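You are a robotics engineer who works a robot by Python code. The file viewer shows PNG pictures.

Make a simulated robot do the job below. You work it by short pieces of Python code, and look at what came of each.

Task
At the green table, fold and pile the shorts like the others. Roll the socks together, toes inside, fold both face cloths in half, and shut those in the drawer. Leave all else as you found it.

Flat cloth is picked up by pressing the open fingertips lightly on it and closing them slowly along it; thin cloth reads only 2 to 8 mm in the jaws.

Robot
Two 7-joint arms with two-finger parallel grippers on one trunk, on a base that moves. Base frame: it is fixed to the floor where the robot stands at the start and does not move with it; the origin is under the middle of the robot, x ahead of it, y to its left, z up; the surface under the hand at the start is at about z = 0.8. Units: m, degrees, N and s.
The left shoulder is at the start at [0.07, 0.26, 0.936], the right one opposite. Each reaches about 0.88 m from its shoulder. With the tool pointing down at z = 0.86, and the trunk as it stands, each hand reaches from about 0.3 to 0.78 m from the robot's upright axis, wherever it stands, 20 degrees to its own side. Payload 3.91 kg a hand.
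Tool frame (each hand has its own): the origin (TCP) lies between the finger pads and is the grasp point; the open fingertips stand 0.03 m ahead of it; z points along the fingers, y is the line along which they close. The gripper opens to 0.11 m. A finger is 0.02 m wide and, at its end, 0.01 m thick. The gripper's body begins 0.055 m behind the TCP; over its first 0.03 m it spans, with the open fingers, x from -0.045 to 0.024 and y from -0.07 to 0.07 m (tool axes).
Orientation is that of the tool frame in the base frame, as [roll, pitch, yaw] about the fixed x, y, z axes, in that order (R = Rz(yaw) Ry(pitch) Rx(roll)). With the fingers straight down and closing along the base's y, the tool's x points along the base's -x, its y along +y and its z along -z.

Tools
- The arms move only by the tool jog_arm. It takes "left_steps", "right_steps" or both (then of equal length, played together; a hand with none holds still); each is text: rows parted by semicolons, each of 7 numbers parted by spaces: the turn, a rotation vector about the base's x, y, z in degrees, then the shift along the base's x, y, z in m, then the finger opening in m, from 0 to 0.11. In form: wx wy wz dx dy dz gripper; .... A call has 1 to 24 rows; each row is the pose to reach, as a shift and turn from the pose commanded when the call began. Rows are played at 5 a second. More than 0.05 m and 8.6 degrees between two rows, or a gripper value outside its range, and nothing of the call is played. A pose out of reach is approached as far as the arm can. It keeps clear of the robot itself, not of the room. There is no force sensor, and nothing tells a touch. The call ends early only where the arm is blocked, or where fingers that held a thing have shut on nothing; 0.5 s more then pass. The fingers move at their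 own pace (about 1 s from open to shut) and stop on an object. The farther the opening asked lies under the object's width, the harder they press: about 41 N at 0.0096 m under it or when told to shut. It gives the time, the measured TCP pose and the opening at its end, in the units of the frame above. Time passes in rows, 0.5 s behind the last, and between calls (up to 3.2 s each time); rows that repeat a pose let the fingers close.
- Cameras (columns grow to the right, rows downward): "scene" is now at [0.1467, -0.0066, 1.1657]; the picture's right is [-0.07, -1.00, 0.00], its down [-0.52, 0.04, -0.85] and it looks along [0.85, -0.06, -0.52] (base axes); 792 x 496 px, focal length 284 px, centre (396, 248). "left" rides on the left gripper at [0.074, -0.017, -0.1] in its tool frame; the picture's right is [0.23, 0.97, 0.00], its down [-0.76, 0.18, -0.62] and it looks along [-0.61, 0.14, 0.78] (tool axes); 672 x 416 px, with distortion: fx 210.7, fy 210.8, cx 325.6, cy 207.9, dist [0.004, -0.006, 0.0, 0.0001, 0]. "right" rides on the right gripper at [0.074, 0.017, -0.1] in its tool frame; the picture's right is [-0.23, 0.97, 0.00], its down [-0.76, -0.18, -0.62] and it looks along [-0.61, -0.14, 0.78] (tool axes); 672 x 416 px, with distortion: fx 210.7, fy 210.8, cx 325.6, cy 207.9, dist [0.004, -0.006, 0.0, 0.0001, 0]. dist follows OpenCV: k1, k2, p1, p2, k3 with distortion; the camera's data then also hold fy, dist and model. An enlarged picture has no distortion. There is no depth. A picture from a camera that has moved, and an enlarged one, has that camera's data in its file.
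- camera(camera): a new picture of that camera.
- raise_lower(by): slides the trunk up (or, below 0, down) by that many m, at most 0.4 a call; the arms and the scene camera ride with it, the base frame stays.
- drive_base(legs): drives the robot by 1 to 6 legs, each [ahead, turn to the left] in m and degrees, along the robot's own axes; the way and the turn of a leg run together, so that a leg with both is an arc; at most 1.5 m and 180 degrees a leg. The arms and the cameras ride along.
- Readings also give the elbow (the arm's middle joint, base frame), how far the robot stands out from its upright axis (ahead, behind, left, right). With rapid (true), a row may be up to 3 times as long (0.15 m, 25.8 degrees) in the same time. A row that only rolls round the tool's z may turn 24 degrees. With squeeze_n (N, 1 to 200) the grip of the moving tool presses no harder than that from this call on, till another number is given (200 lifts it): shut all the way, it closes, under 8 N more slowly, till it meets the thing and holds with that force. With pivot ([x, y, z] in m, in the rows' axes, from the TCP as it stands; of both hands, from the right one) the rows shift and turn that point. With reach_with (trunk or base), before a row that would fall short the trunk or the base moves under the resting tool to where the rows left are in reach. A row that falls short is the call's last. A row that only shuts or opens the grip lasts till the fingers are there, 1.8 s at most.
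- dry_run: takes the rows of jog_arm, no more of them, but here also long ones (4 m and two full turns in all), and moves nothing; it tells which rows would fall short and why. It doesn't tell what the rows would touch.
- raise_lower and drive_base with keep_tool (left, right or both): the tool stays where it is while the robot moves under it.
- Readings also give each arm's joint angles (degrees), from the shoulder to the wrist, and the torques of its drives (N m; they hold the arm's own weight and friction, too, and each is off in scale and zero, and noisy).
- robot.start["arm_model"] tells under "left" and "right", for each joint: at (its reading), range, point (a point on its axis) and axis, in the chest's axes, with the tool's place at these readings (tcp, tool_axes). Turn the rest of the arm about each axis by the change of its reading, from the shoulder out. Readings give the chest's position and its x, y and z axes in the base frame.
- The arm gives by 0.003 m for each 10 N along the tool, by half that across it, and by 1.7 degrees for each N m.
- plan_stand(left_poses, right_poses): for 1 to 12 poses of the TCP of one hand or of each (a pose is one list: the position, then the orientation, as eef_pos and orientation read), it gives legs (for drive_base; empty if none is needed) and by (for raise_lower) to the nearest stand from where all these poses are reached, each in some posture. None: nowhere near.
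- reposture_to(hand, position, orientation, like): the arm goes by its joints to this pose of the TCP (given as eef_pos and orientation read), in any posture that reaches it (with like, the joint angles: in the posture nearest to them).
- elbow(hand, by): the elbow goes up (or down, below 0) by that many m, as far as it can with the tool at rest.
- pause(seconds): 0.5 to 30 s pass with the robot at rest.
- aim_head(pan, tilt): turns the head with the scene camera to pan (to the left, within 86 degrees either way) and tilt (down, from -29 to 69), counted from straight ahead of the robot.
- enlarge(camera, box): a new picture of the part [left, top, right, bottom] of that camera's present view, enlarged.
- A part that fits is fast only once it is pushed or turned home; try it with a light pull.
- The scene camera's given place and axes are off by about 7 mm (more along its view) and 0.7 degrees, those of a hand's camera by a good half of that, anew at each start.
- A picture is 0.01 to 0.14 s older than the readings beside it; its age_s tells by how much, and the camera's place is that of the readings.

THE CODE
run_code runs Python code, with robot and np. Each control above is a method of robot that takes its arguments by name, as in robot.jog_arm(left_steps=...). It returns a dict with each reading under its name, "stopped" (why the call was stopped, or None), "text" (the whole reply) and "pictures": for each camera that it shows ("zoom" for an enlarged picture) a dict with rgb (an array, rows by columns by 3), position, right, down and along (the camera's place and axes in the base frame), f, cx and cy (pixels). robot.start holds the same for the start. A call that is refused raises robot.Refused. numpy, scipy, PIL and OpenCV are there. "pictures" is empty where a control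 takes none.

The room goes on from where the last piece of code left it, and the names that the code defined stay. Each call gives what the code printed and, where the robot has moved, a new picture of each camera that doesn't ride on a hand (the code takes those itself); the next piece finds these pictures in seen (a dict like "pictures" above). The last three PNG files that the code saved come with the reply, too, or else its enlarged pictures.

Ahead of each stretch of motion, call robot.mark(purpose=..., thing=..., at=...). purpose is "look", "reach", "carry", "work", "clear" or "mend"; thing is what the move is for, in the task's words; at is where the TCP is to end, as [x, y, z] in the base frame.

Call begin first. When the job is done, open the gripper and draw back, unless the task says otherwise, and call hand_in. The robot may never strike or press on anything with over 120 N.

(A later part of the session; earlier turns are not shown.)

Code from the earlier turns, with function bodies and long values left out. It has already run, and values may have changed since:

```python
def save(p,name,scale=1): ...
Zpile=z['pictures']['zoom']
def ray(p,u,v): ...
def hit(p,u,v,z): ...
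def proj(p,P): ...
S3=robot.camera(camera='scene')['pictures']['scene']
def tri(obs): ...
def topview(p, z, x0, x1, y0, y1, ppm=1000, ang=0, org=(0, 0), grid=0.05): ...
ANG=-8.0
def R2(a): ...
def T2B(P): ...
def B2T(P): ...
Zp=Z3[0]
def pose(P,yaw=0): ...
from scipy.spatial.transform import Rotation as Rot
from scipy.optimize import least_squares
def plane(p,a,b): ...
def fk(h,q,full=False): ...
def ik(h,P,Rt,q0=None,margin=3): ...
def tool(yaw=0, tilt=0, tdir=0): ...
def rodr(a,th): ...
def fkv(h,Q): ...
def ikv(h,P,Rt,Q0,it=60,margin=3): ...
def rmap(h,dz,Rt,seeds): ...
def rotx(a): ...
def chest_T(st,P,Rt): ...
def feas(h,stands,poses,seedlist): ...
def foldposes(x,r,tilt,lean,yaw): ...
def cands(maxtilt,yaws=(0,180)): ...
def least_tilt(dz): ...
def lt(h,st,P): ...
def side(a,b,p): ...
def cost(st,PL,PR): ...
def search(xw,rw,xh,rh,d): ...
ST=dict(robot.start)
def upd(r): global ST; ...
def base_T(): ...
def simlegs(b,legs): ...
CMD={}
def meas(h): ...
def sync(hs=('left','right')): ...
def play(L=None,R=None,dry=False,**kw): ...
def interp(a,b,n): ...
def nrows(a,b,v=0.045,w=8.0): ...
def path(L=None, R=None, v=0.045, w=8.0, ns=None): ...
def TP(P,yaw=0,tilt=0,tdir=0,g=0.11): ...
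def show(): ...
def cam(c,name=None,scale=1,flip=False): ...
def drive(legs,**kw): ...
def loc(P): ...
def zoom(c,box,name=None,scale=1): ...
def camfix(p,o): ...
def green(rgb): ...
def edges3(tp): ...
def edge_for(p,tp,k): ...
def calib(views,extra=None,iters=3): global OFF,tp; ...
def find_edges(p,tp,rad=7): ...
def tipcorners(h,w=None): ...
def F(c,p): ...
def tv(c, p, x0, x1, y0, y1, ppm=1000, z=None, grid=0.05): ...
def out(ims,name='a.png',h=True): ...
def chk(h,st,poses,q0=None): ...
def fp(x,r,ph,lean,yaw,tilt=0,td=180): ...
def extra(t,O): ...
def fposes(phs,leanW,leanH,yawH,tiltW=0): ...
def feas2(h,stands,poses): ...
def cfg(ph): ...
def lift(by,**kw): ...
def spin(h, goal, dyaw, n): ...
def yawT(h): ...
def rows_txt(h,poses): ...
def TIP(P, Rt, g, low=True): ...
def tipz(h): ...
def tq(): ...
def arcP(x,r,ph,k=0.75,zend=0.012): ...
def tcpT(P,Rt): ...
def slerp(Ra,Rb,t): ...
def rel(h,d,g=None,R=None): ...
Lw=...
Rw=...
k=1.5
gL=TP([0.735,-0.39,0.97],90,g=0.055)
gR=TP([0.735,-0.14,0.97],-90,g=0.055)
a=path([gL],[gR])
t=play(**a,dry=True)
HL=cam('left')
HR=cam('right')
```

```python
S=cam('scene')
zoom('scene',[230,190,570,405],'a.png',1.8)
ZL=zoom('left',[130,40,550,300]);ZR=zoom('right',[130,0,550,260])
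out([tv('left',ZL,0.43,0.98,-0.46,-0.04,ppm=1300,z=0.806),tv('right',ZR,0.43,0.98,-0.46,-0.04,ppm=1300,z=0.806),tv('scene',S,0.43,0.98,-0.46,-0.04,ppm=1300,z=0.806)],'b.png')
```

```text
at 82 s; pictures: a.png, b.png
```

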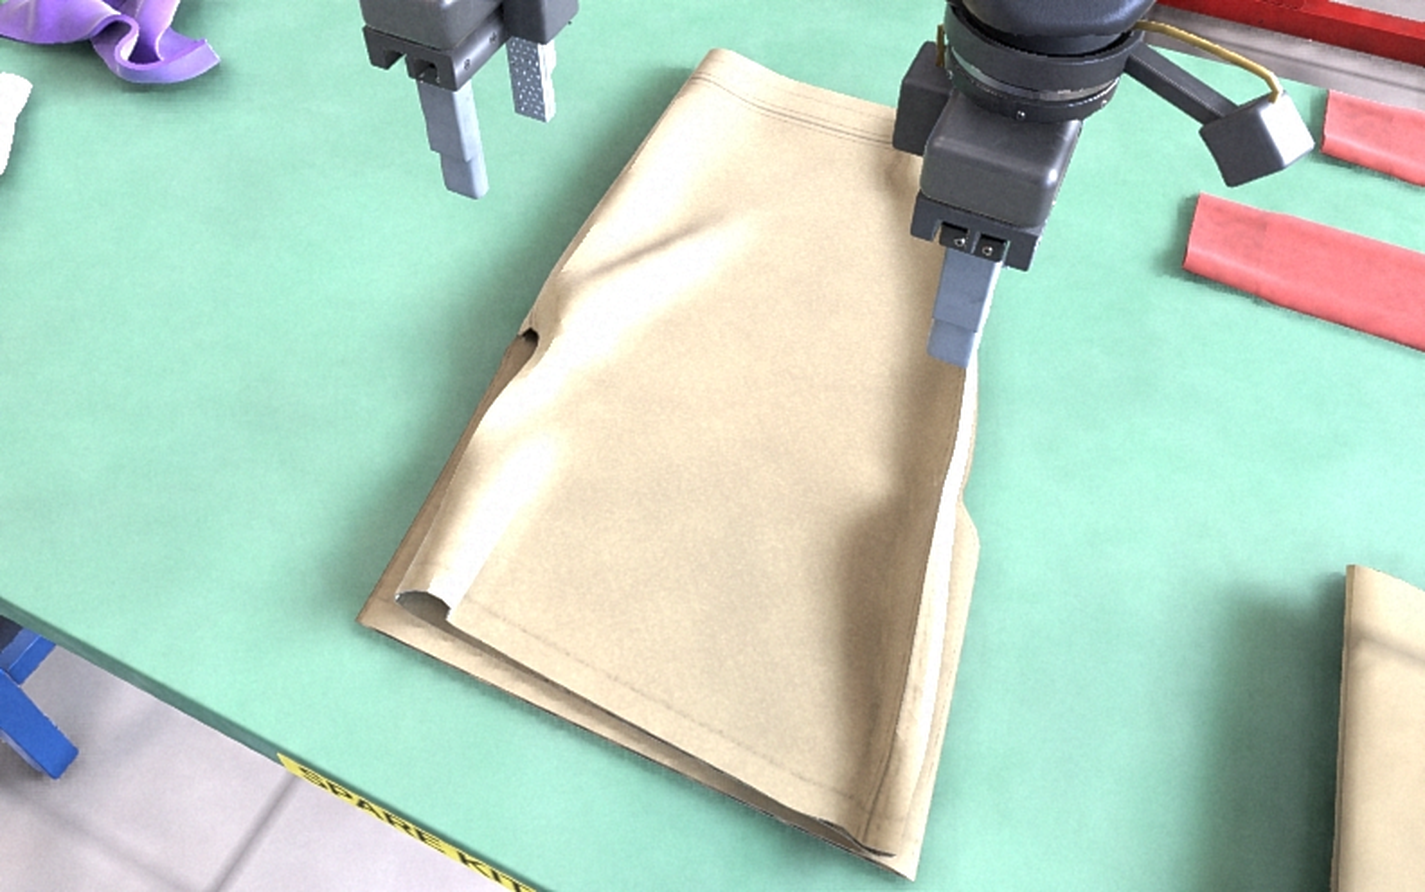

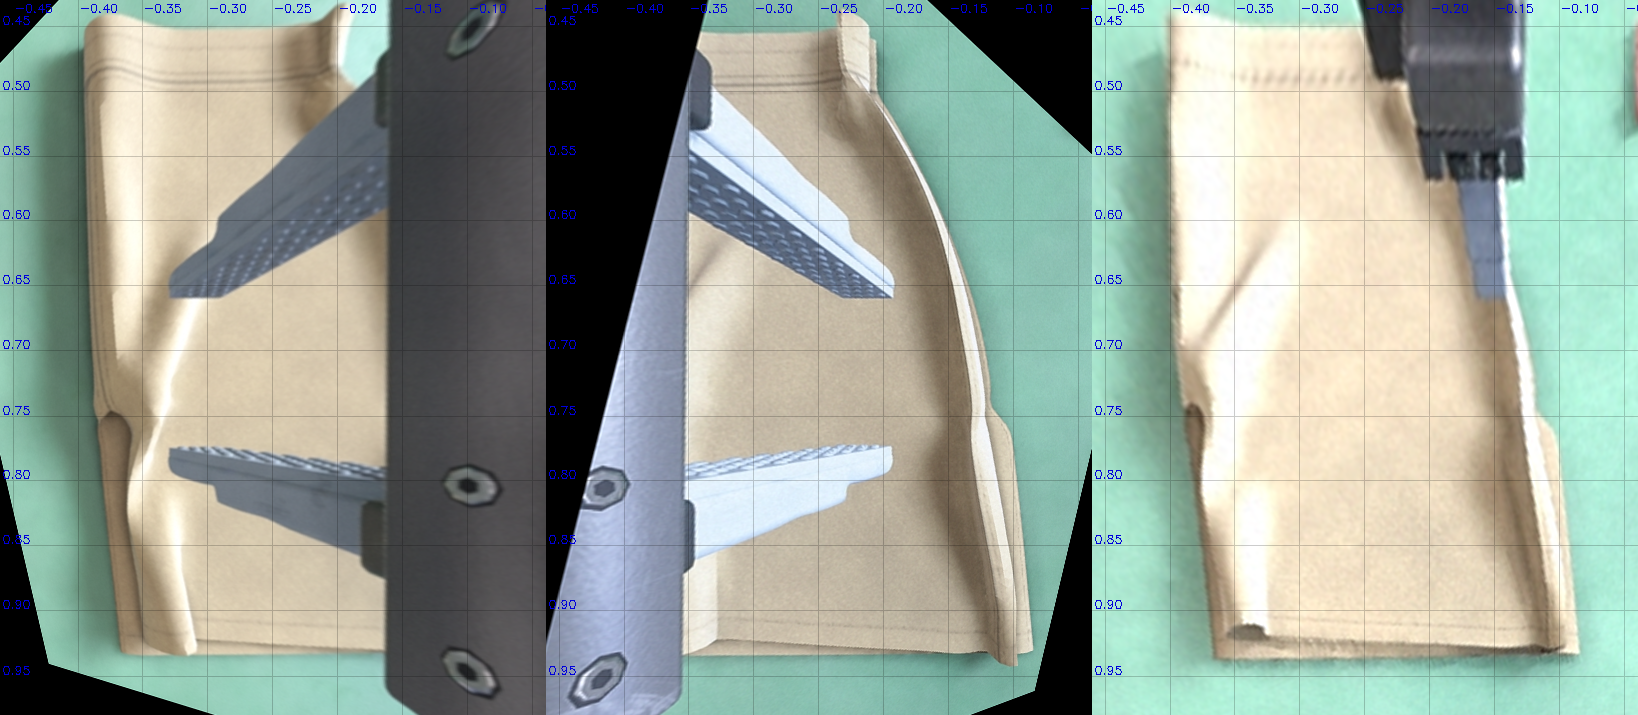

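```python
RL=tool(90);RR=tool(-90);G=0.06
pL=[0.73,-0.364];pR=[0.73,-0.143]
robot.mark(purpose='reach',thing='shorts: crosswise fold line',at=list(TIP([*pR,0.803],RR,G)[0]))
play(**path([TIP([*pL,z],RL,G) for z in (0.85,0.822,0.808,0.8028)],[TIP([pR[0],pR[1]+d,z],RR,G) for z,d in ((0.85,-0.03),(0.822,-0.02),(0.808,0),(0.8028,0))],v=[0.04,0.02,0.012,0.006]))
tq()
a=np.hstack([zoom('left',[170,70,490,268])['rgb'],zoom('right',[170,70,490,268])['rgb']])
robot.mark(purpose='work',thing='shorts: pinch at the fold line',at=list(CMD['right'][0]))
gs=[0.054,0.048,0.042,0.036,0.030,0.024,0.018,0.0,0.0,0.0]
play([TIP([*pL,0.8028],RL,g) for g in gs],[TIP([*pR,0.8028],RR,g) for g in gs])
show();tq()
out([a,np.hstack([zoom('left',[170,70,490,268])['rgb'],zoom('right',[170,70,490,268])['rgb']])],'a.png',h=False)
```

```text
left tipz 0.8052 dz mm 2.5 tq [23.79, 1.1, 3.32, -3.35, -0.1, 0.07, -0.15]
    right tipz 0.8051 dz mm 2.5 tq [15.83, 0.49, 4.82, -0.1, -0.27, 0.48, -0.07]
left T [ 0.7307 -0.3631  0.8346] err mm [0.8 0.8 1.8] w 0.0073 q [100.1, 2.5, -120.9, 72.7, -63.1, 18.3, 46.5]
right T [ 0.7305 -0.1427  0.8349] err mm [0.5 0.2 2.1] w 0.0105 q [102.1, 14.3, -117.4, 102.6, -63.6, 6.1, 112.3]
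base [ 1.237e+00 -3.800e-02 -1.549e+02] chest z 1.1354
    left tipz 0.8045 dz mm 1.8 tq [24.24, 1.58, 4.26, -3.43, -0.14, -0.39, -0.1]
    right tipz 0.8048 dz mm 2.1 tq [16.97, 1.48, 5.02, 0.04, -0.34, 0.45, -0.04]
at 93 s; pictures: scene, a.png
```

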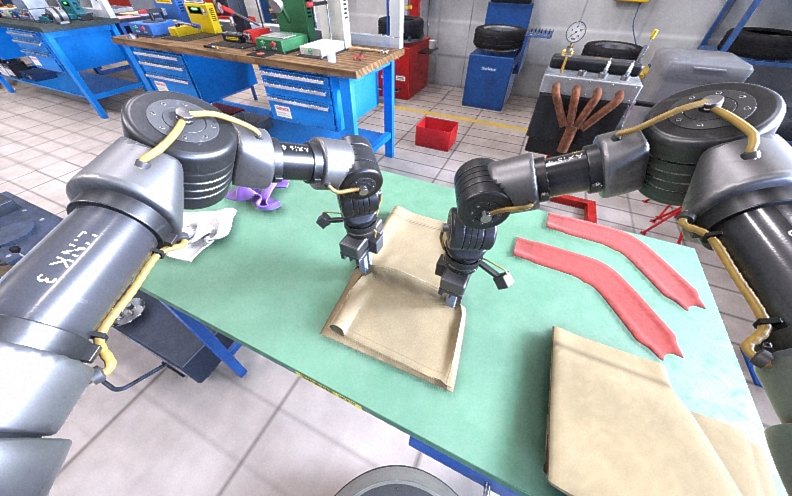

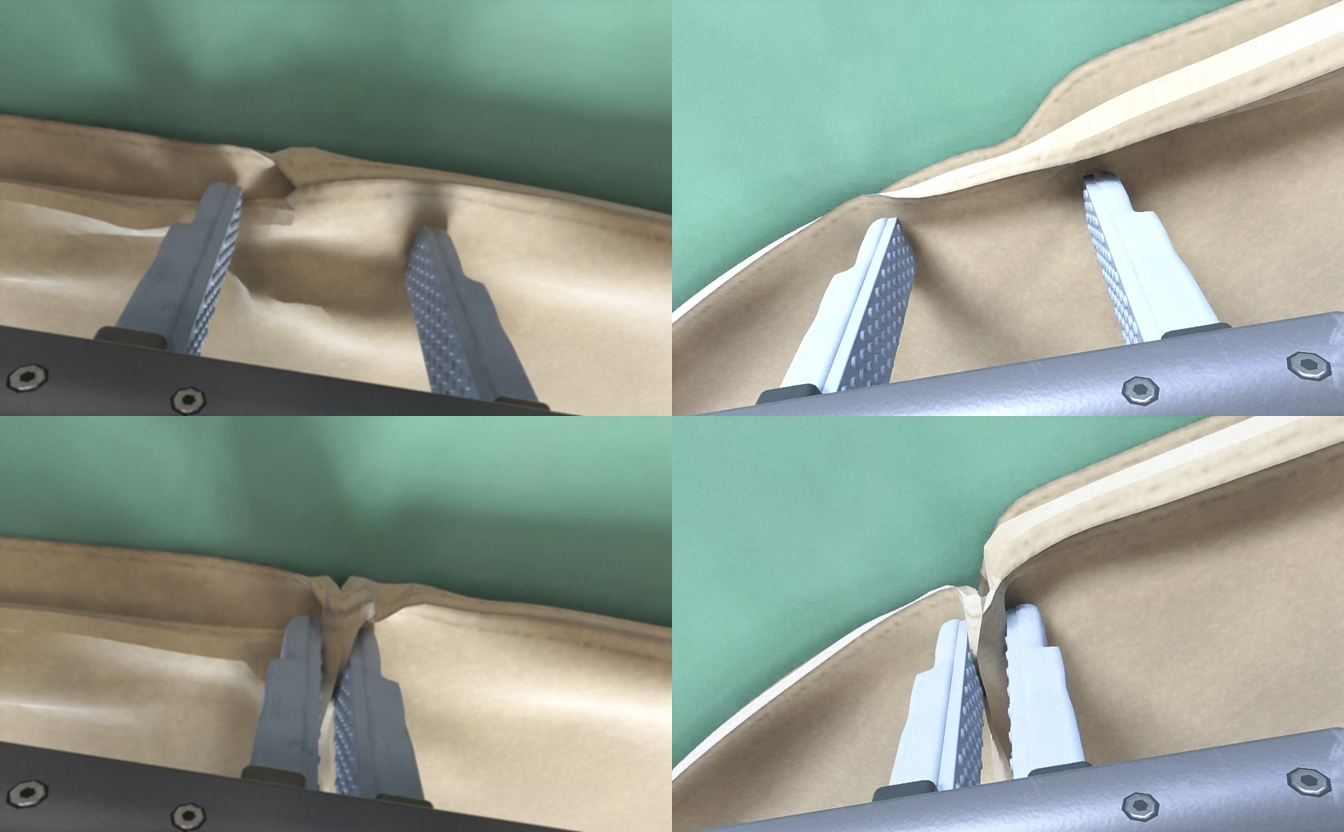

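```python
robot.mark(purpose='carry',thing='shorts to the pile',at=list(TIP([*pR,0.93],RR,0)[0]))
play(**path([TIP([pL[0],pL[1]-0.002,z],RL,0) for z in (0.83,0.93)],[TIP([pR[0],pR[1]+0.002,z],RR,0) for z in (0.83,0.93)],v=[0.012,0.025]))
show()
out([cam('left')['rgb'],cam('right')['rgb']],'a.png');zoom('scene',[260,170,540,400],'b.png',1.3)
```

```text
left T [ 0.7305 -0.3652  0.9599] err mm [ 0.6  0.7 -0.1] w 0.0071 q [112.9, 3.4, -117.6, 74.5, -70.4, 28.8, 45.4]
right T [ 0.7311 -0.1413  0.9604] err mm [ 1.  -0.5  0.4] w 0.0094 q [116.2, 16.3, -112.1, 106.0, -68.9, 20.0, 114.0]
base [ 1.237e+00 -3.800e-02 -1.549e+02] chest z 1.1354
at 95 s; pictures: scene, a.png, b.png
```

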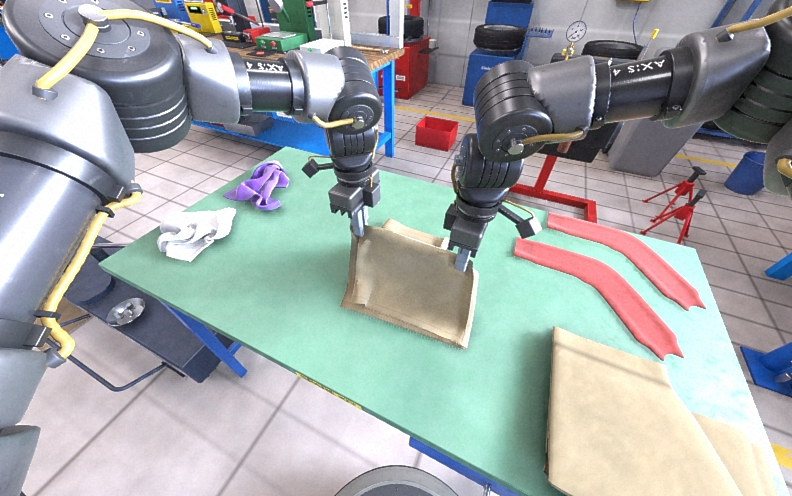

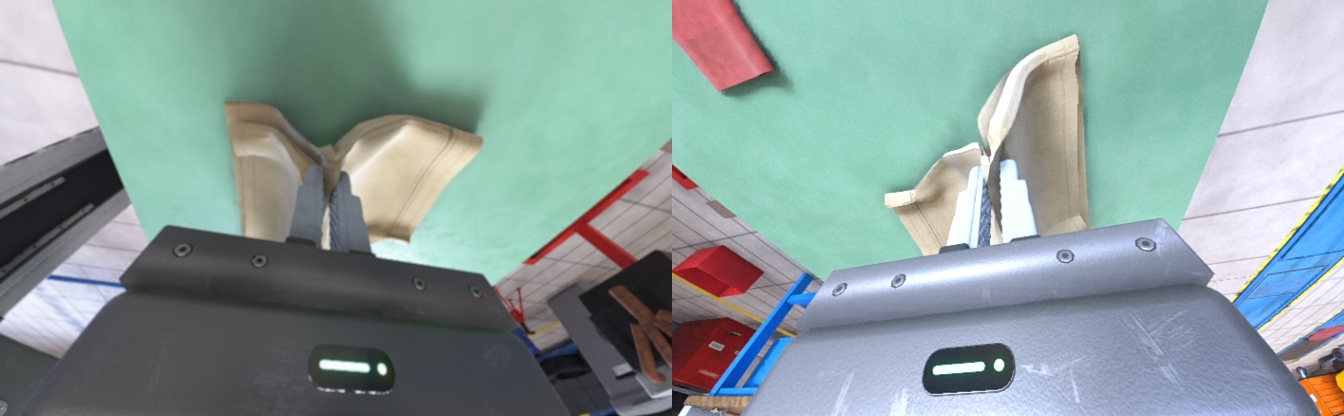

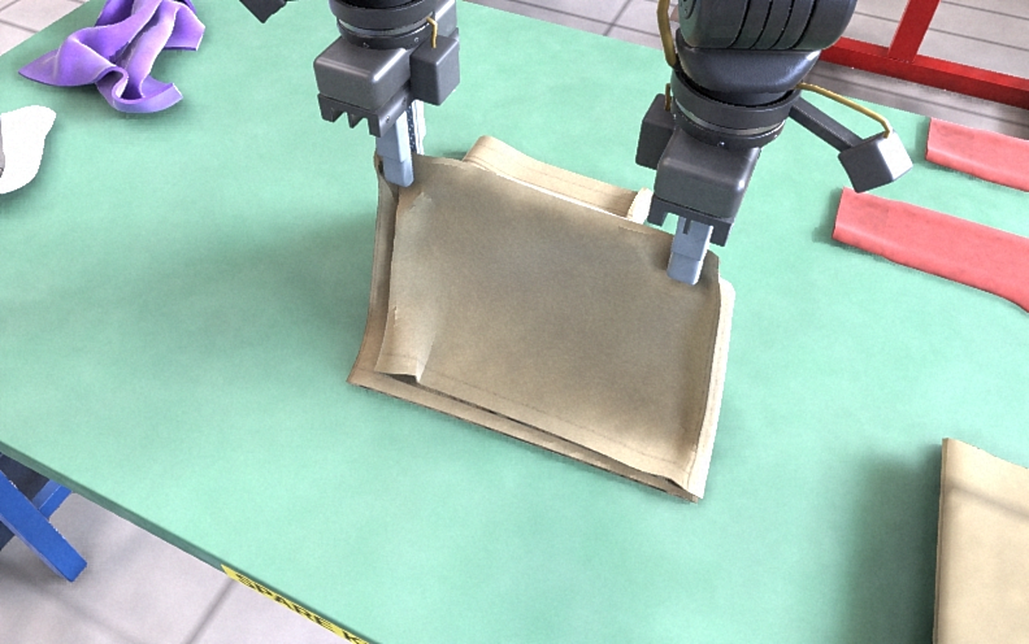

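```python
def lay(lean0,lean1):
    K=[(0.715,1.125,lean0),(0.745,1.085,lean0),(0.80,1.035,lean0),(0.865,0.97,(lean0+lean1)/2),(0.92,0.905,lean1),(0.955,0.85,lean1)]
    return [[([x,y+(x-0.955)*0.035,z],tool(yw+2,l,182)) for x,z,l in K] for y,yw in ((0.10,90),(0.322,-90))]
for cz in (1.135,1.2,1.26):
  for sx in (1.40,1.44,1.48):
    for l0,l1 in ((25,35),(30,45),(35,55)):
        A,B=lay(l0,l1);st=(sx,0.215,181,cz)
        print(cz,sx,l0,l1,(feas('left',[st],[tcpT(*p) for p in A],[ST['left_joint angles']])[0]*1000).round(0),(feas('right',[st],[tcpT(*p) for p in B],[ST['right_joint angles']])[0]*1000).round(0))
```

```text
1.135 1.4 25 35 [0. 0. 0. 0. 0. 0.] [0. 0. 0. 0. 0. 0.]
1.135 1.4 30 45 [ 0.  0.  0.  0.  0. 16.] [ 0.  0.  0.  0.  0. 27.]
1.135 1.4 35 55 [ 0.  0.  0.  0. 24. 61.] [ 0.  0.  0.  0. 36. 60.]
1.135 1.44 25 35 [0. 0. 0. 0. 0. 0.] [0. 0. 0. 0. 0. 0.]
1.135 1.44 30 45 [0. 0. 0. 0. 0. 0.] [0. 0. 0. 0. 0. 0.]
1.135 1.44 35 55 [ 0.  0.  0.  0.  0. 34.] [ 0.  0.  0.  0.  0. 32.]
1.135 1.48 25 35 [4. 0. 0. 0. 0. 0.] [0. 0. 0. 0. 0. 0.]
1.135 1.48 30 45 [0. 0. 0. 0. 0. 0.] [0. 0. 0. 0. 0. 0.]
1.135 1.48 35 55 [0. 0. 0. 0. 0. 6.] [ 0.  0.  0.  0.  0. 19.]
1.2 1.4 25 35 [0. 0. 0. 0. 0. 0.] [0. 0. 0. 0. 0. 0.]
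1.2 1.4 30 45 [ 0.  0.  0.  0.  0. 26.] [ 0.  0.  0.  0.  0. 27.]
1.2 1.4 35 55 [ 0.  0.  0.  0. 37. 63.] [ 0.  0.  0.  0. 37. 67.]
1.2 1.44 25 35 [0. 0. 0. 0. 0. 0.] [0. 0. 0. 0. 0. 0.]
1.2 1.44 30 45 [0. 0. 0. 0. 0. 0.] [0. 0. 0. 0. 0. 0.]
1.2 1.44 35 55 [ 0.  0.  0.  0. 12. 55.] [ 0.  0.  0.  0. 22. 62.]
1.2 1.48 25 35 [0. 0. 0. 0. 0. 0.] [0. 0. 0. 0. 0. 0.]
1.2 1.48 30 45 [0. 0. 0. 0. 0. 0.] [0. 0. 0. 0. 0. 0.]
1.2 1.48 35 55 [ 0.  0.  0.  0.  0. 35.] [ 0.  0.  0.  0.  0. 18.]
1.26 1.4 25 35 [0. 0. 0. 0. 0. 0.] [0. 0. 0. 0. 0. 0.]
1.26 1.4 30 45 [ 0.  0.  0.  0.  0. 55.] [ 0.  0.  0.  0.  1. 63.]
1.26 1.4 35 55 [ 0.  0.  0.  0. 57. 72.] [ 0.  0.  0.  0. 64. 92.]
1.26 1.44 25 35 [0. 0. 0. 0. 0. 0.] [0. 0. 0. 0. 0. 0.]
1.26 1.44 30 45 [0. 0. 0. 0. 0. 0.] [0. 0. 0. 0. 0. 1.]
1.26 1.44 35 55 [ 0.  0.  0.  0. 38. 61.] [ 0.  0.  0.  0. 21. 42.]
1.26 1.48 25 35 [0. 0. 0. 0. 0. 0.] [0. 0. 0. 0. 0. 0.]
1.26 1.48 30 45 [0. 0. 0. 0. 0. 0.] [0. 0. 0. 0. 0. 0.]
1.26 1.48 35 55 [ 0.  0.  0.  0.  0. 15.] [ 0.  0.  0.  0.  0. 14.]
at 95 s; pictures: none, as the robot has not moved
```

```python
def LOC(x,y,z,yaw=0,tilt=0,tdir=0,g=0,tip=True):
    b=base_T();P=np.array([b[0],b[1],0])+R2(b[2])@[x,y,z];Rt=tool(yaw+b[2],tilt,tdir+b[2])
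    return TIP(P,Rt,g,False) if tip else [T2B(P),R2(ANG)@Rt,g]
gL=LOC(0.66,0.1125,1.14,-90,20,0);gR=LOC(0.66,-0.1125,1.14,90,20,0)
mL=interp(rel('left',[0,0,0.21]),gL,4)[0];mR=interp(rel('right',[0,0,0.21]),gR,4)[0]
mL[0][2]=mR[0][2]=1.10
a=path([mL,gL],[mR,gR],v=0.03,w=5);t=play(**a,dry=True);print(t,[np.linalg.norm(l[0]-r[0]).round(3) for l,r in zip(a['L'],a['R'])])
assert 'fall short:' not in t
robot.mark(purpose='carry',thing='shorts to the pile',at=list(T2B([0.82,0.325,1.165])))
play(**a)
def planlegs(goal,kinds,x0):
    b=base_T()
    def mk(x): 
        it=iter(x);return [[next(it) if k[0] else 0.,next(it) if k[1] else 0.] for k in kinds]
    def f(x):
        bb=b.copy()
        for s,t in mk(x):
            h=np.radians(bb[2]);tt=np.radians(t);ch=s*np.sinc(tt/2/np.pi)
            bb=bb+[ch*np.cos(h+tt/2),ch*np.sin(h+tt/2),t]
        e=bb-goal;e[2]=(e[2]+180)%360-180
        return np.r_[e*[1000,1000,10],(np.array(x)-x0)*np.array([100 if j==0 else 1 for k in kinds for j in (0,1) if k[j]])*0.01]
    return [[round(float(s),4),round(float(t),2)] for s,t in mk(least_squares(f,x0).x)]
legs=planlegs([1.485,0.215,181],[(1,1),(1,0),(1,1)],np.array([-0.06,38,-0.17,-0.13,-62]));print(legs)
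drive(legs);show()
out([cam('left')['rgb'],cam('right')['rgb']],'a.png')
```

```text
every row is in reach [np.float64(0.224), np.float64(0.223), np.float64(0.222), np.float64(0.222), np.float64(0.221), np.float64(0.22), np.float64(0.22), np.float64(0.22), np.float64(0.222), np.float64(0.225)]
[[-0.0677, 35.95], [-0.1497, 0.0], [-0.1552, -60.05]]
left T [0.8347 0.0935 1.1682] err mm [0. 0. 0.] w 0.0066 q [133.1, 3.4, -121.4, 66.6, -71.4, 33.0, 62.2]
right T [0.8309 0.3178 1.1679] err mm [0. 0. 0.] w 0.0071 q [134.9, 3.1, -125.3, 68.5, -67.1, 35.2, 64.9]
base [  1.481   0.22  180.9  ] chest z 1.1348
at 104 s; pictures: scene, a.png
```

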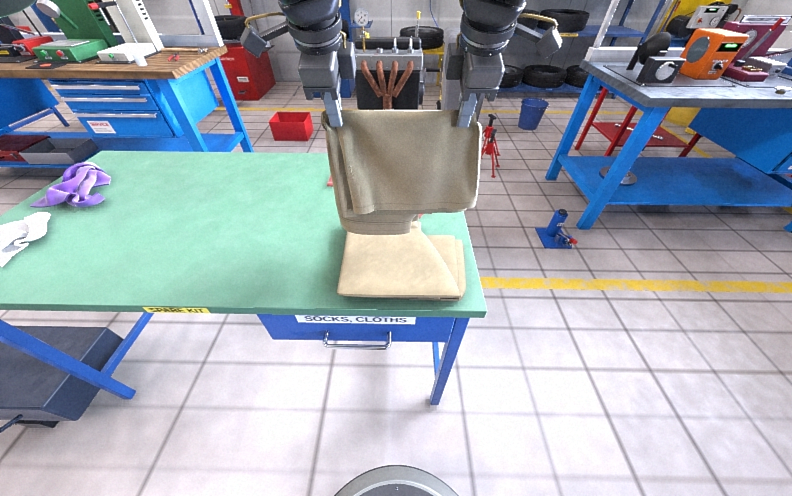

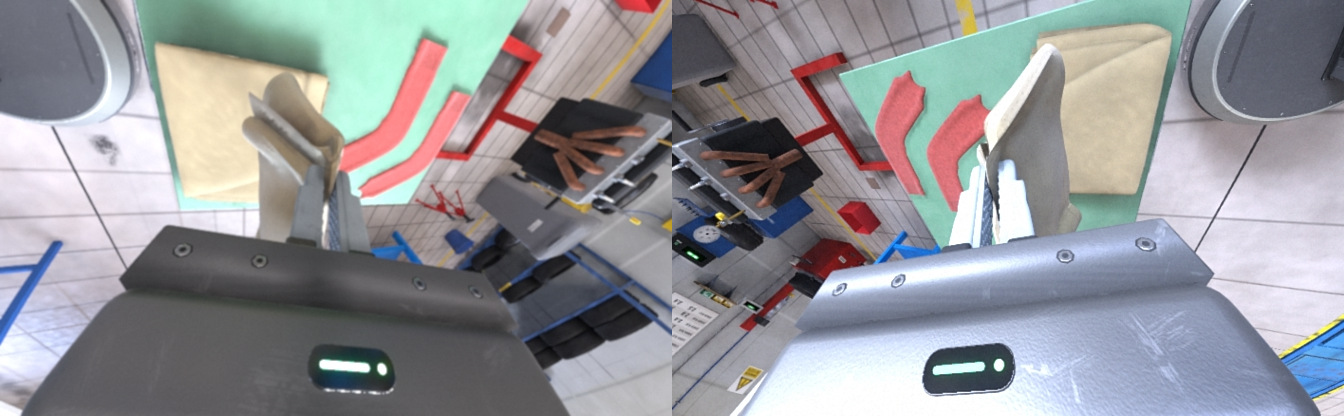

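```python
S7=cam('scene');Z7=zoom('scene',[240,90,600,315],'a.png',1.8);Z7d=zoom('scene',[250,280,490,430],'b.png',1.5)
HL=cam('left');HR=cam('right')
out([tv('left',HL,0.65,1.03,0.0,0.42,ppm=1200,z=0.83),tv('right',HR,0.65,1.03,0.0,0.42,ppm=1200,z=0.83),tv('scene',Z7,0.65,1.03,0.0,0.42,ppm=1200,z=0.83)],'c.png')
```

```text
at 106 s; pictures: a.png, b.png, c.png
```

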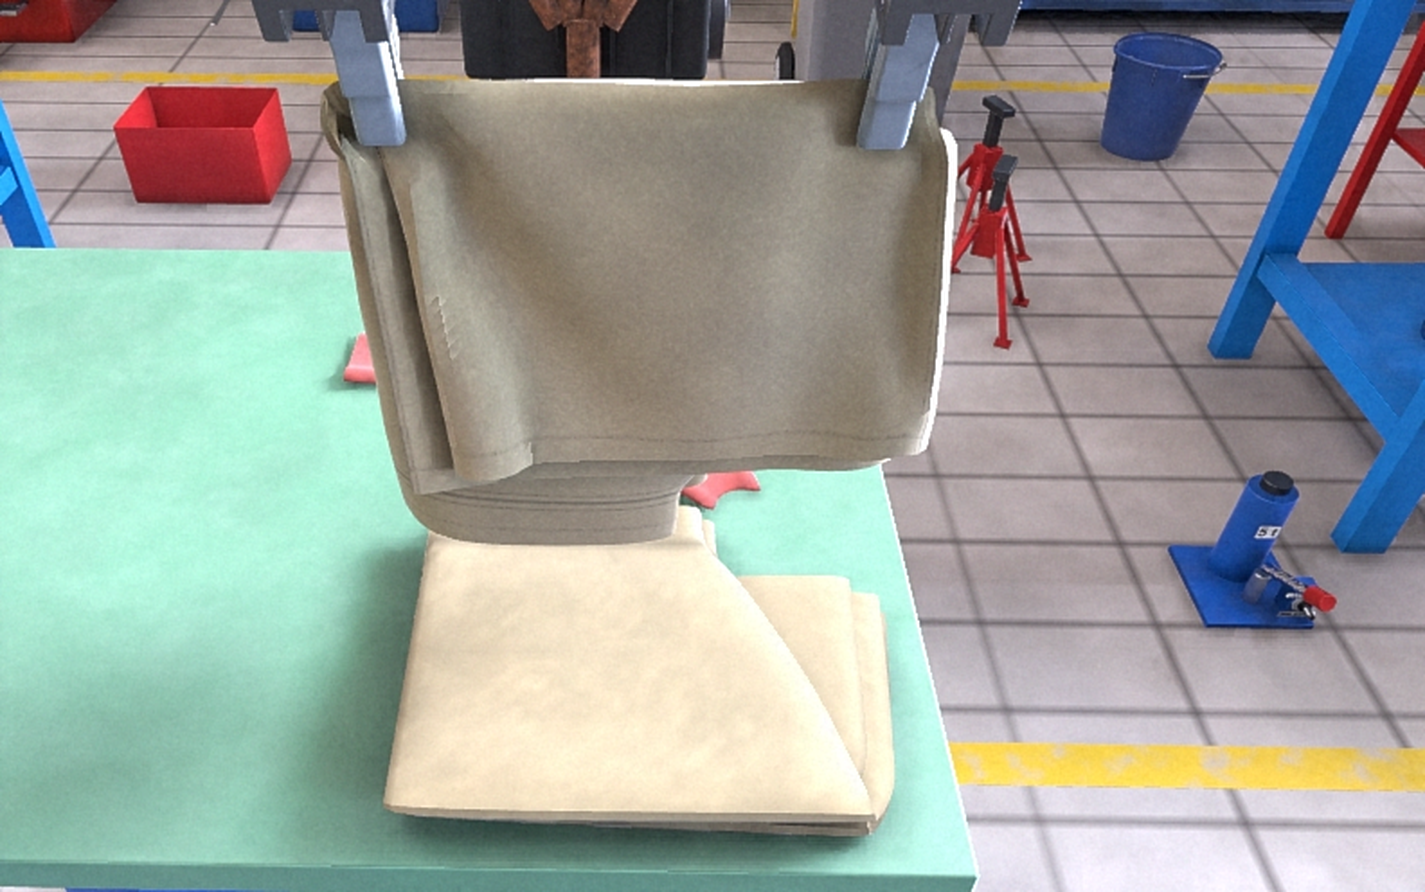

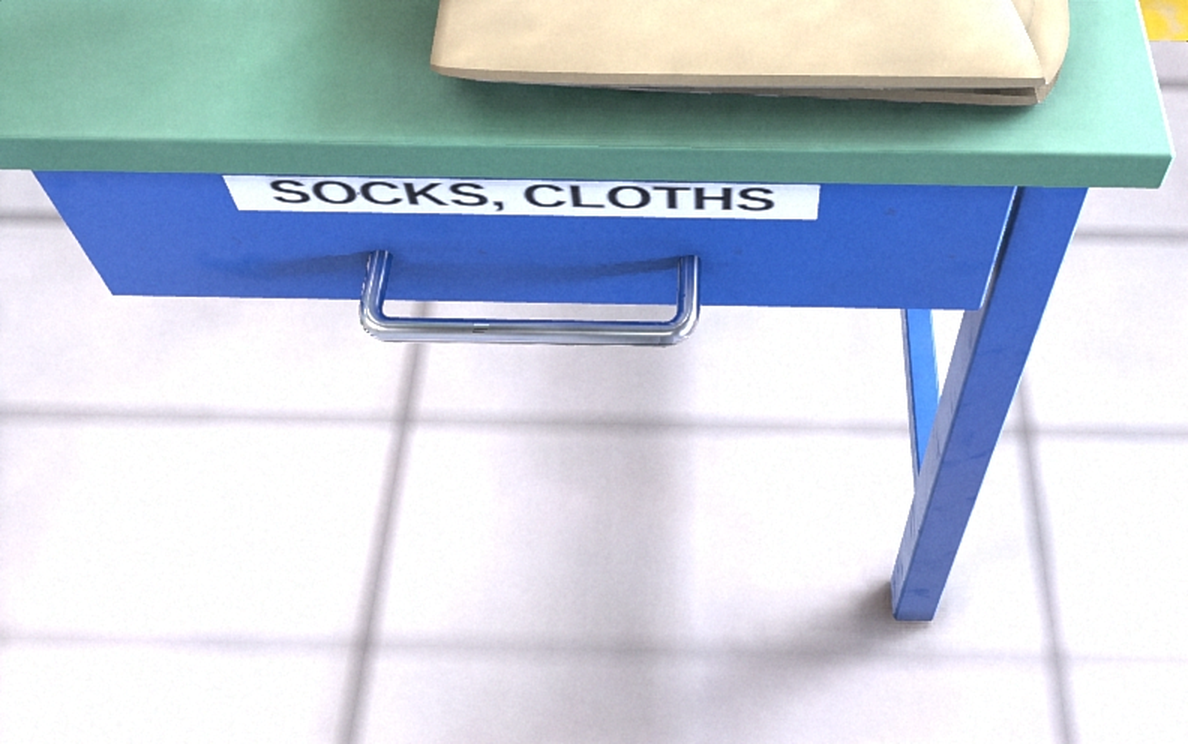

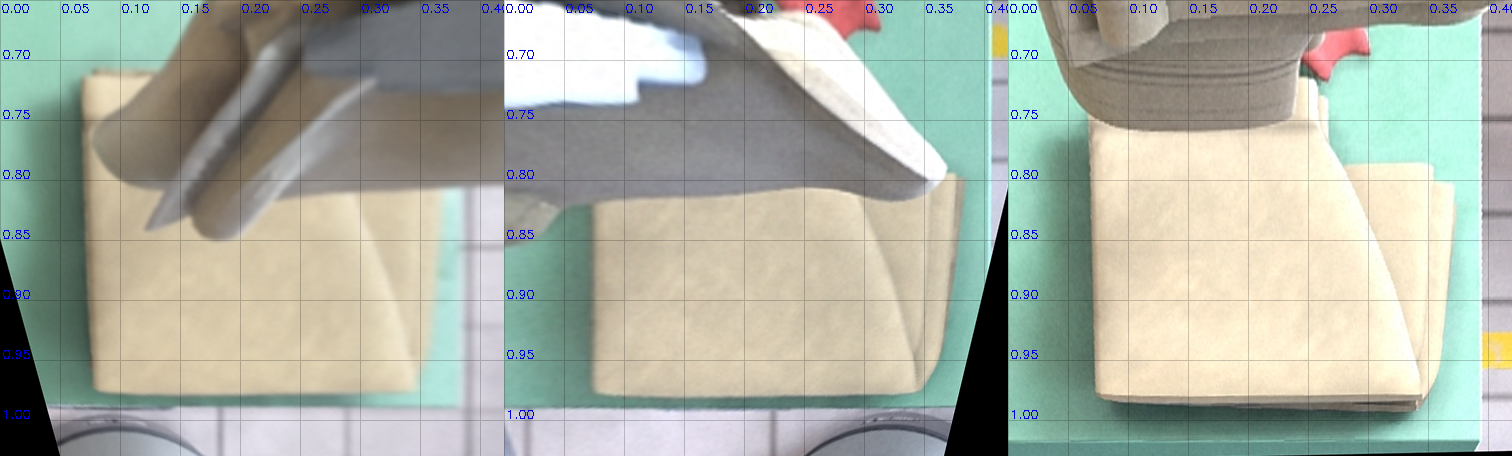

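```python
def layp(x,z,l,g=0):
    return [TIP([x,y+(x-0.957)*0.02,z],tool(yw+1,l,181),g,False) for y,yw in ((0.100,90),(0.3245,-90))]
K=[(0.73,1.115,27),(0.727,1.085,28),(0.76,1.05,29),(0.795,1.012,30),(0.845,0.968,34)]
W=[layp(*k) for k in K];a=path([w[0] for w in W],[w[1] for w in W],v=0.02);t=play(**a,dry=True);print(t)
assert 'fall short:' not in t
robot.mark(purpose='carry',thing='shorts onto the pile',at=list(layp(0.957,0.85,48)[1][0]))
play(**a);show()
out([cam('left')['rgb'],cam('right')['rgb']],'a.png');zoom('scene',[270,150,530,320],'b.png',1.4)
```

```text
every row is in reach
left T [0.8623 0.0975 0.9927] err mm [ 0.5 -0.7 -0.2] w 0.0065 q [118.4, 12.7, -117.0, 101.6, -62.8, -10.6, 87.7]
right T [0.8619 0.3222 0.9936] err mm [ 0.1 -0.4  0.7] w 0.0071 q [118.8, 14.1, -117.2, 103.6, -63.0, -11.5, 88.0]
base [  1.481   0.22  180.9  ] chest z 1.1352
at 111 s; pictures: scene, a.png, b.png
```

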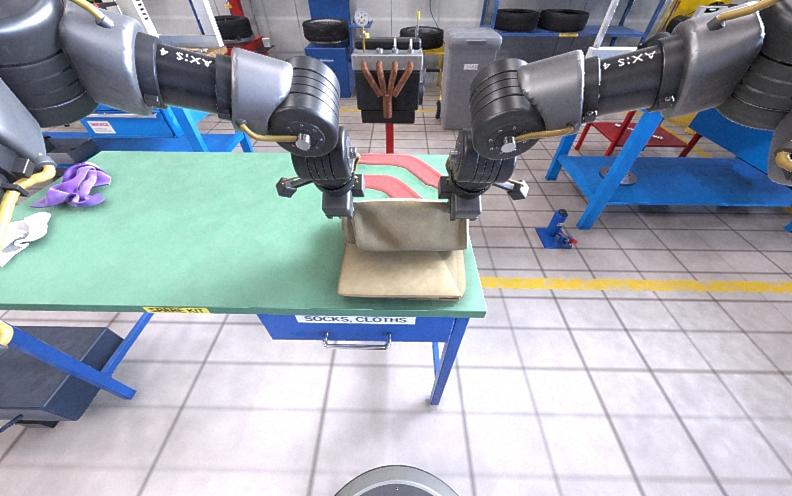

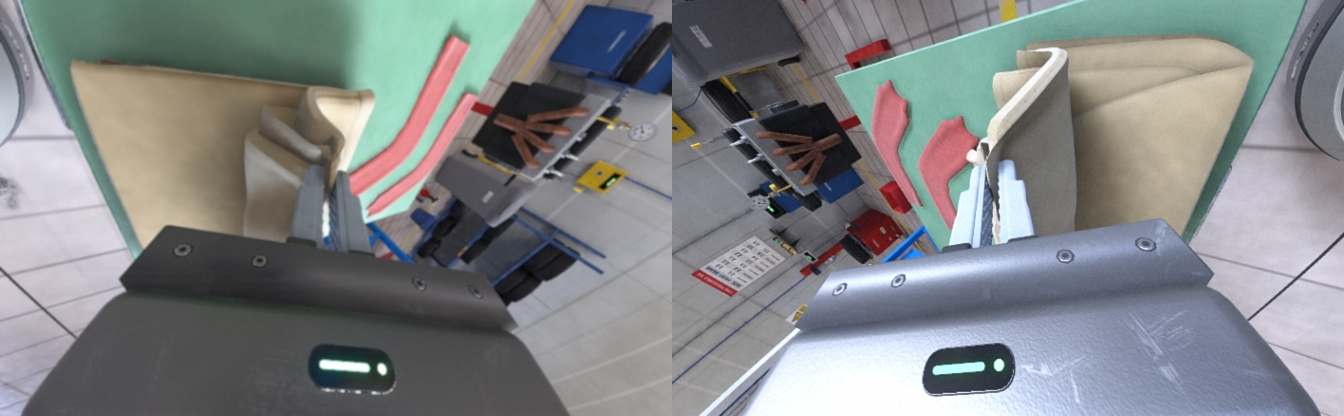

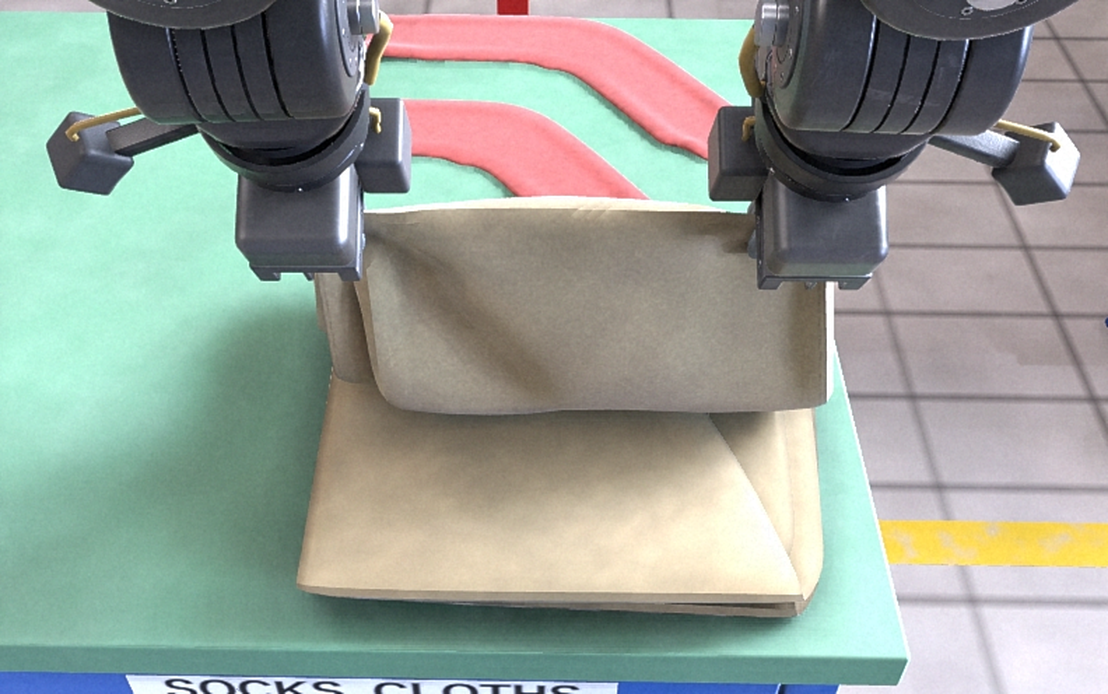

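```python
K=[(0.895,0.922,39),(0.935,0.882,44),(0.958,0.852,47)]
W=[layp(*k) for k in K];a=path([w[0] for w in W],[w[1] for w in W],v=0.016);t=play(**a,dry=True);print(t)
assert 'fall short:' not in t
play(**a);show()
HL=cam('left');HR=cam('right');out([HL['rgb'],HR['rgb']],'a.png');S=zoom('scene',[270,170,530,340],'b.png',1.4)
out([tv('left',HL,0.65,1.03,0.0,0.42,ppm=1200,z=0.84),tv('right',HR,0.65,1.03,0.0,0.42,ppm=1200,z=0.84),tv('scene',S,0.65,1.03,0.0,0.42,ppm=1200,z=0.84)],'c.png')
```

```text
every row is in reach
left T [0.9807 0.1002 0.8732] err mm [ 0.7 -0.3  0.7] w 0.0065 q [109.9, -6.2, -133.7, 128.8, -75.7, -45.9, 139.7]
right T [0.9807 0.3239 0.8737] err mm [ 0.6 -1.1  1.2] w 0.0071 q [110.5, -6.6, -135.3, 130.6, -75.9, -46.8, 142.2]
base [  1.481   0.22  180.9  ] chest z 1.1357
at 114 s; pictures: scene, a.png, b.png, c.png
```

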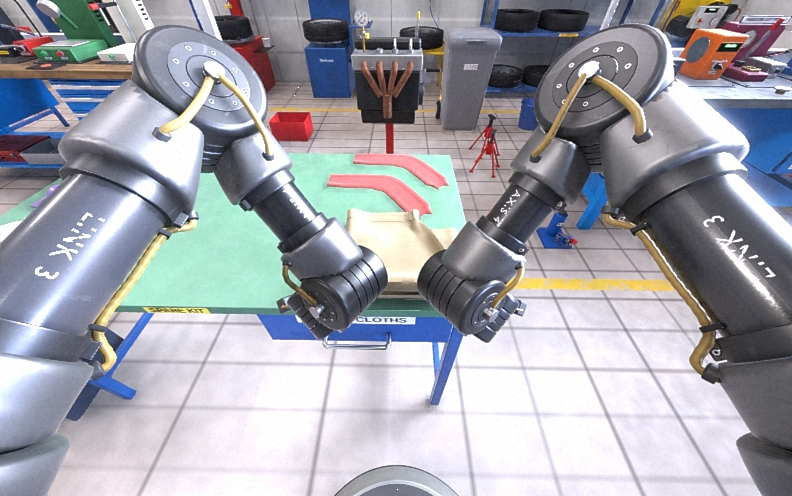

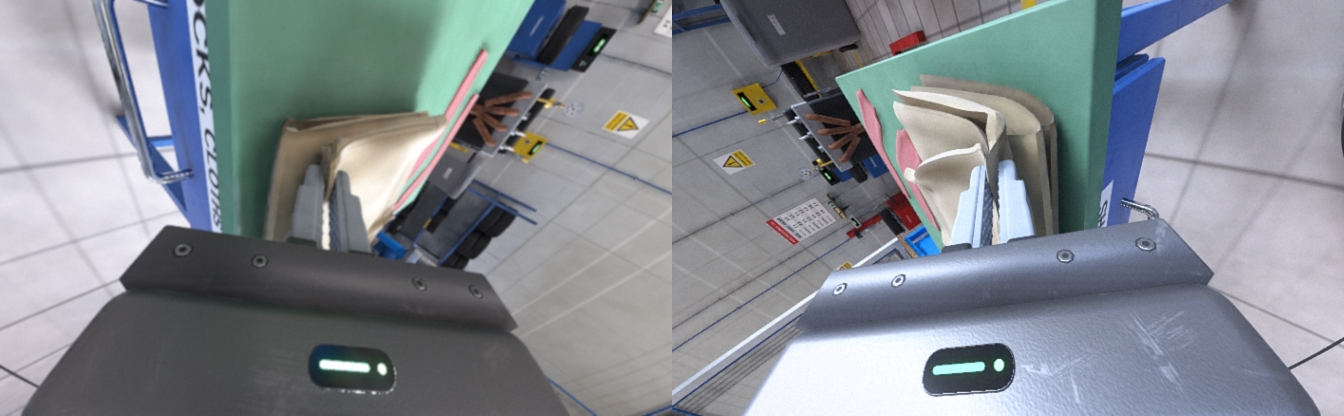

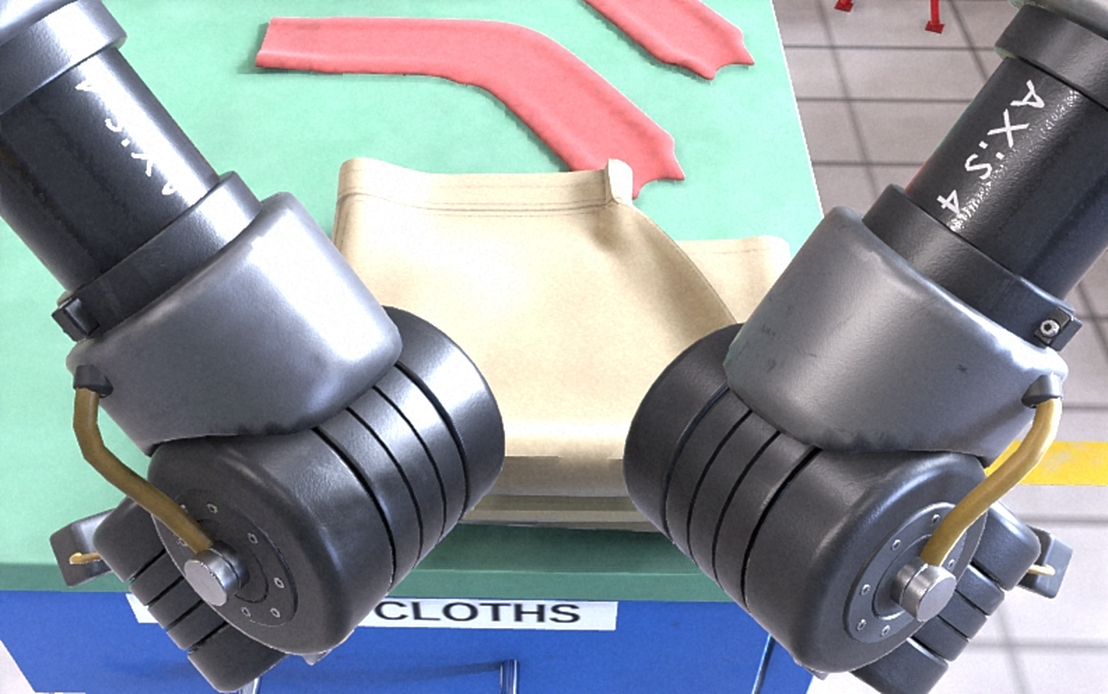

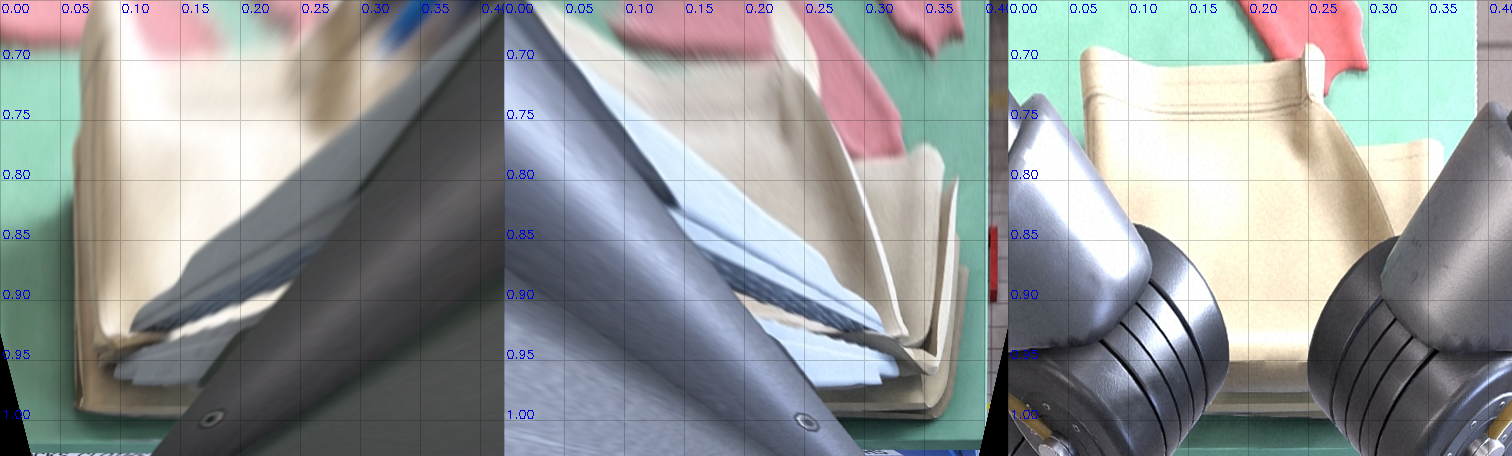

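```python
K=[(0.960,0.855,47,0.018),(0.963,0.857,46,0.032),(0.985,0.866,41,0.034),(1.005,0.89,33,0.036),(1.0,0.96,20,0.045)]
W=[layp(*k) for k in K];a=path([w[0] for w in W],[w[1] for w in W],v=[0.02,0.02,0.012,0.016,0.04],ns=[2,2,2,2,2]);t=play(**a,dry=True);print(t)
assert 'fall short:' not in t
robot.mark(purpose='clear',thing='shorts',at=list(W[-1][1][0]))
play(**a);show()
out([cam('left')['rgb'],cam('right')['rgb']],'a.png')
print('leg',B2T(hit(F('scene',Z7d),913/1.5,618/1.5,0)))
```

```text
every row is in reach
left T [1.011  0.1008 0.9891] err mm [ 0.7 -0.4  0.9] w 0.0447 q [127.9, 11.9, -116.4, 125.2, -61.9, 2.3, 109.5]
right T [1.0115 0.3245 0.9896] err mm [ 1.1 -1.2  1.4] w 0.0451 q [127.8, 13.7, -115.8, 127.2, -62.8, 1.6, 109.8]
base [  1.481   0.22  180.9  ] chest z 1.1341
leg [0.96488209 0.37210499 0.        ]
at 116 s; pictures: scene, a.png
```

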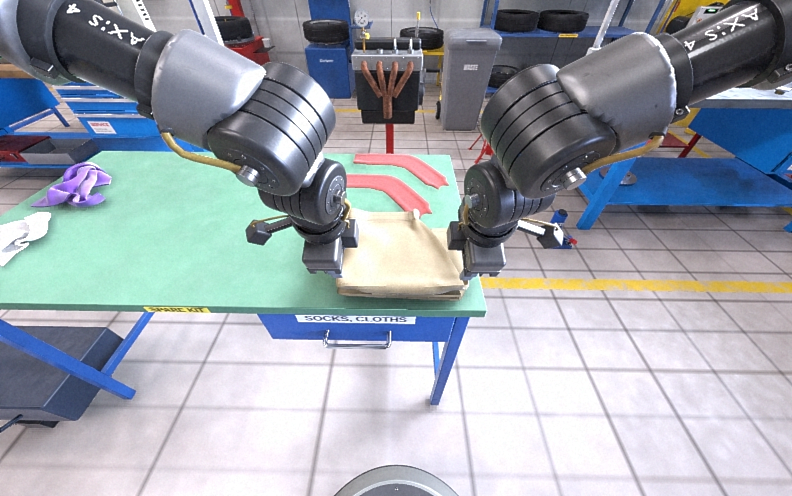

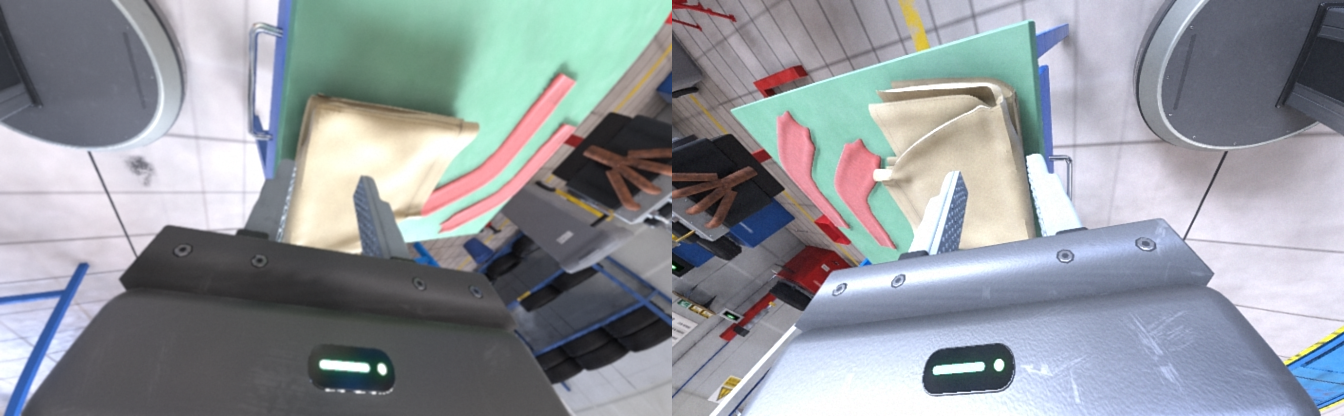

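```python
S=zoom('scene',[310,185,490,310],'a.png',1.6)
out([zoom('right',[160,50,400,260])['rgb'],zoom('left',[250,60,500,260])['rgb']],'b.png')
out([tv('scene',S3,0.26,0.72,-0.08,0.42,ppm=1600,z=0.805,grid=0.02),tv('scene',zoom('scene',[310,140,470,240]),0.26,0.72,-0.08,0.42,ppm=1600,z=0.805,grid=0.02)],'c.png')
```

```text
at 116 s; pictures: a.png, b.png, c.png
```

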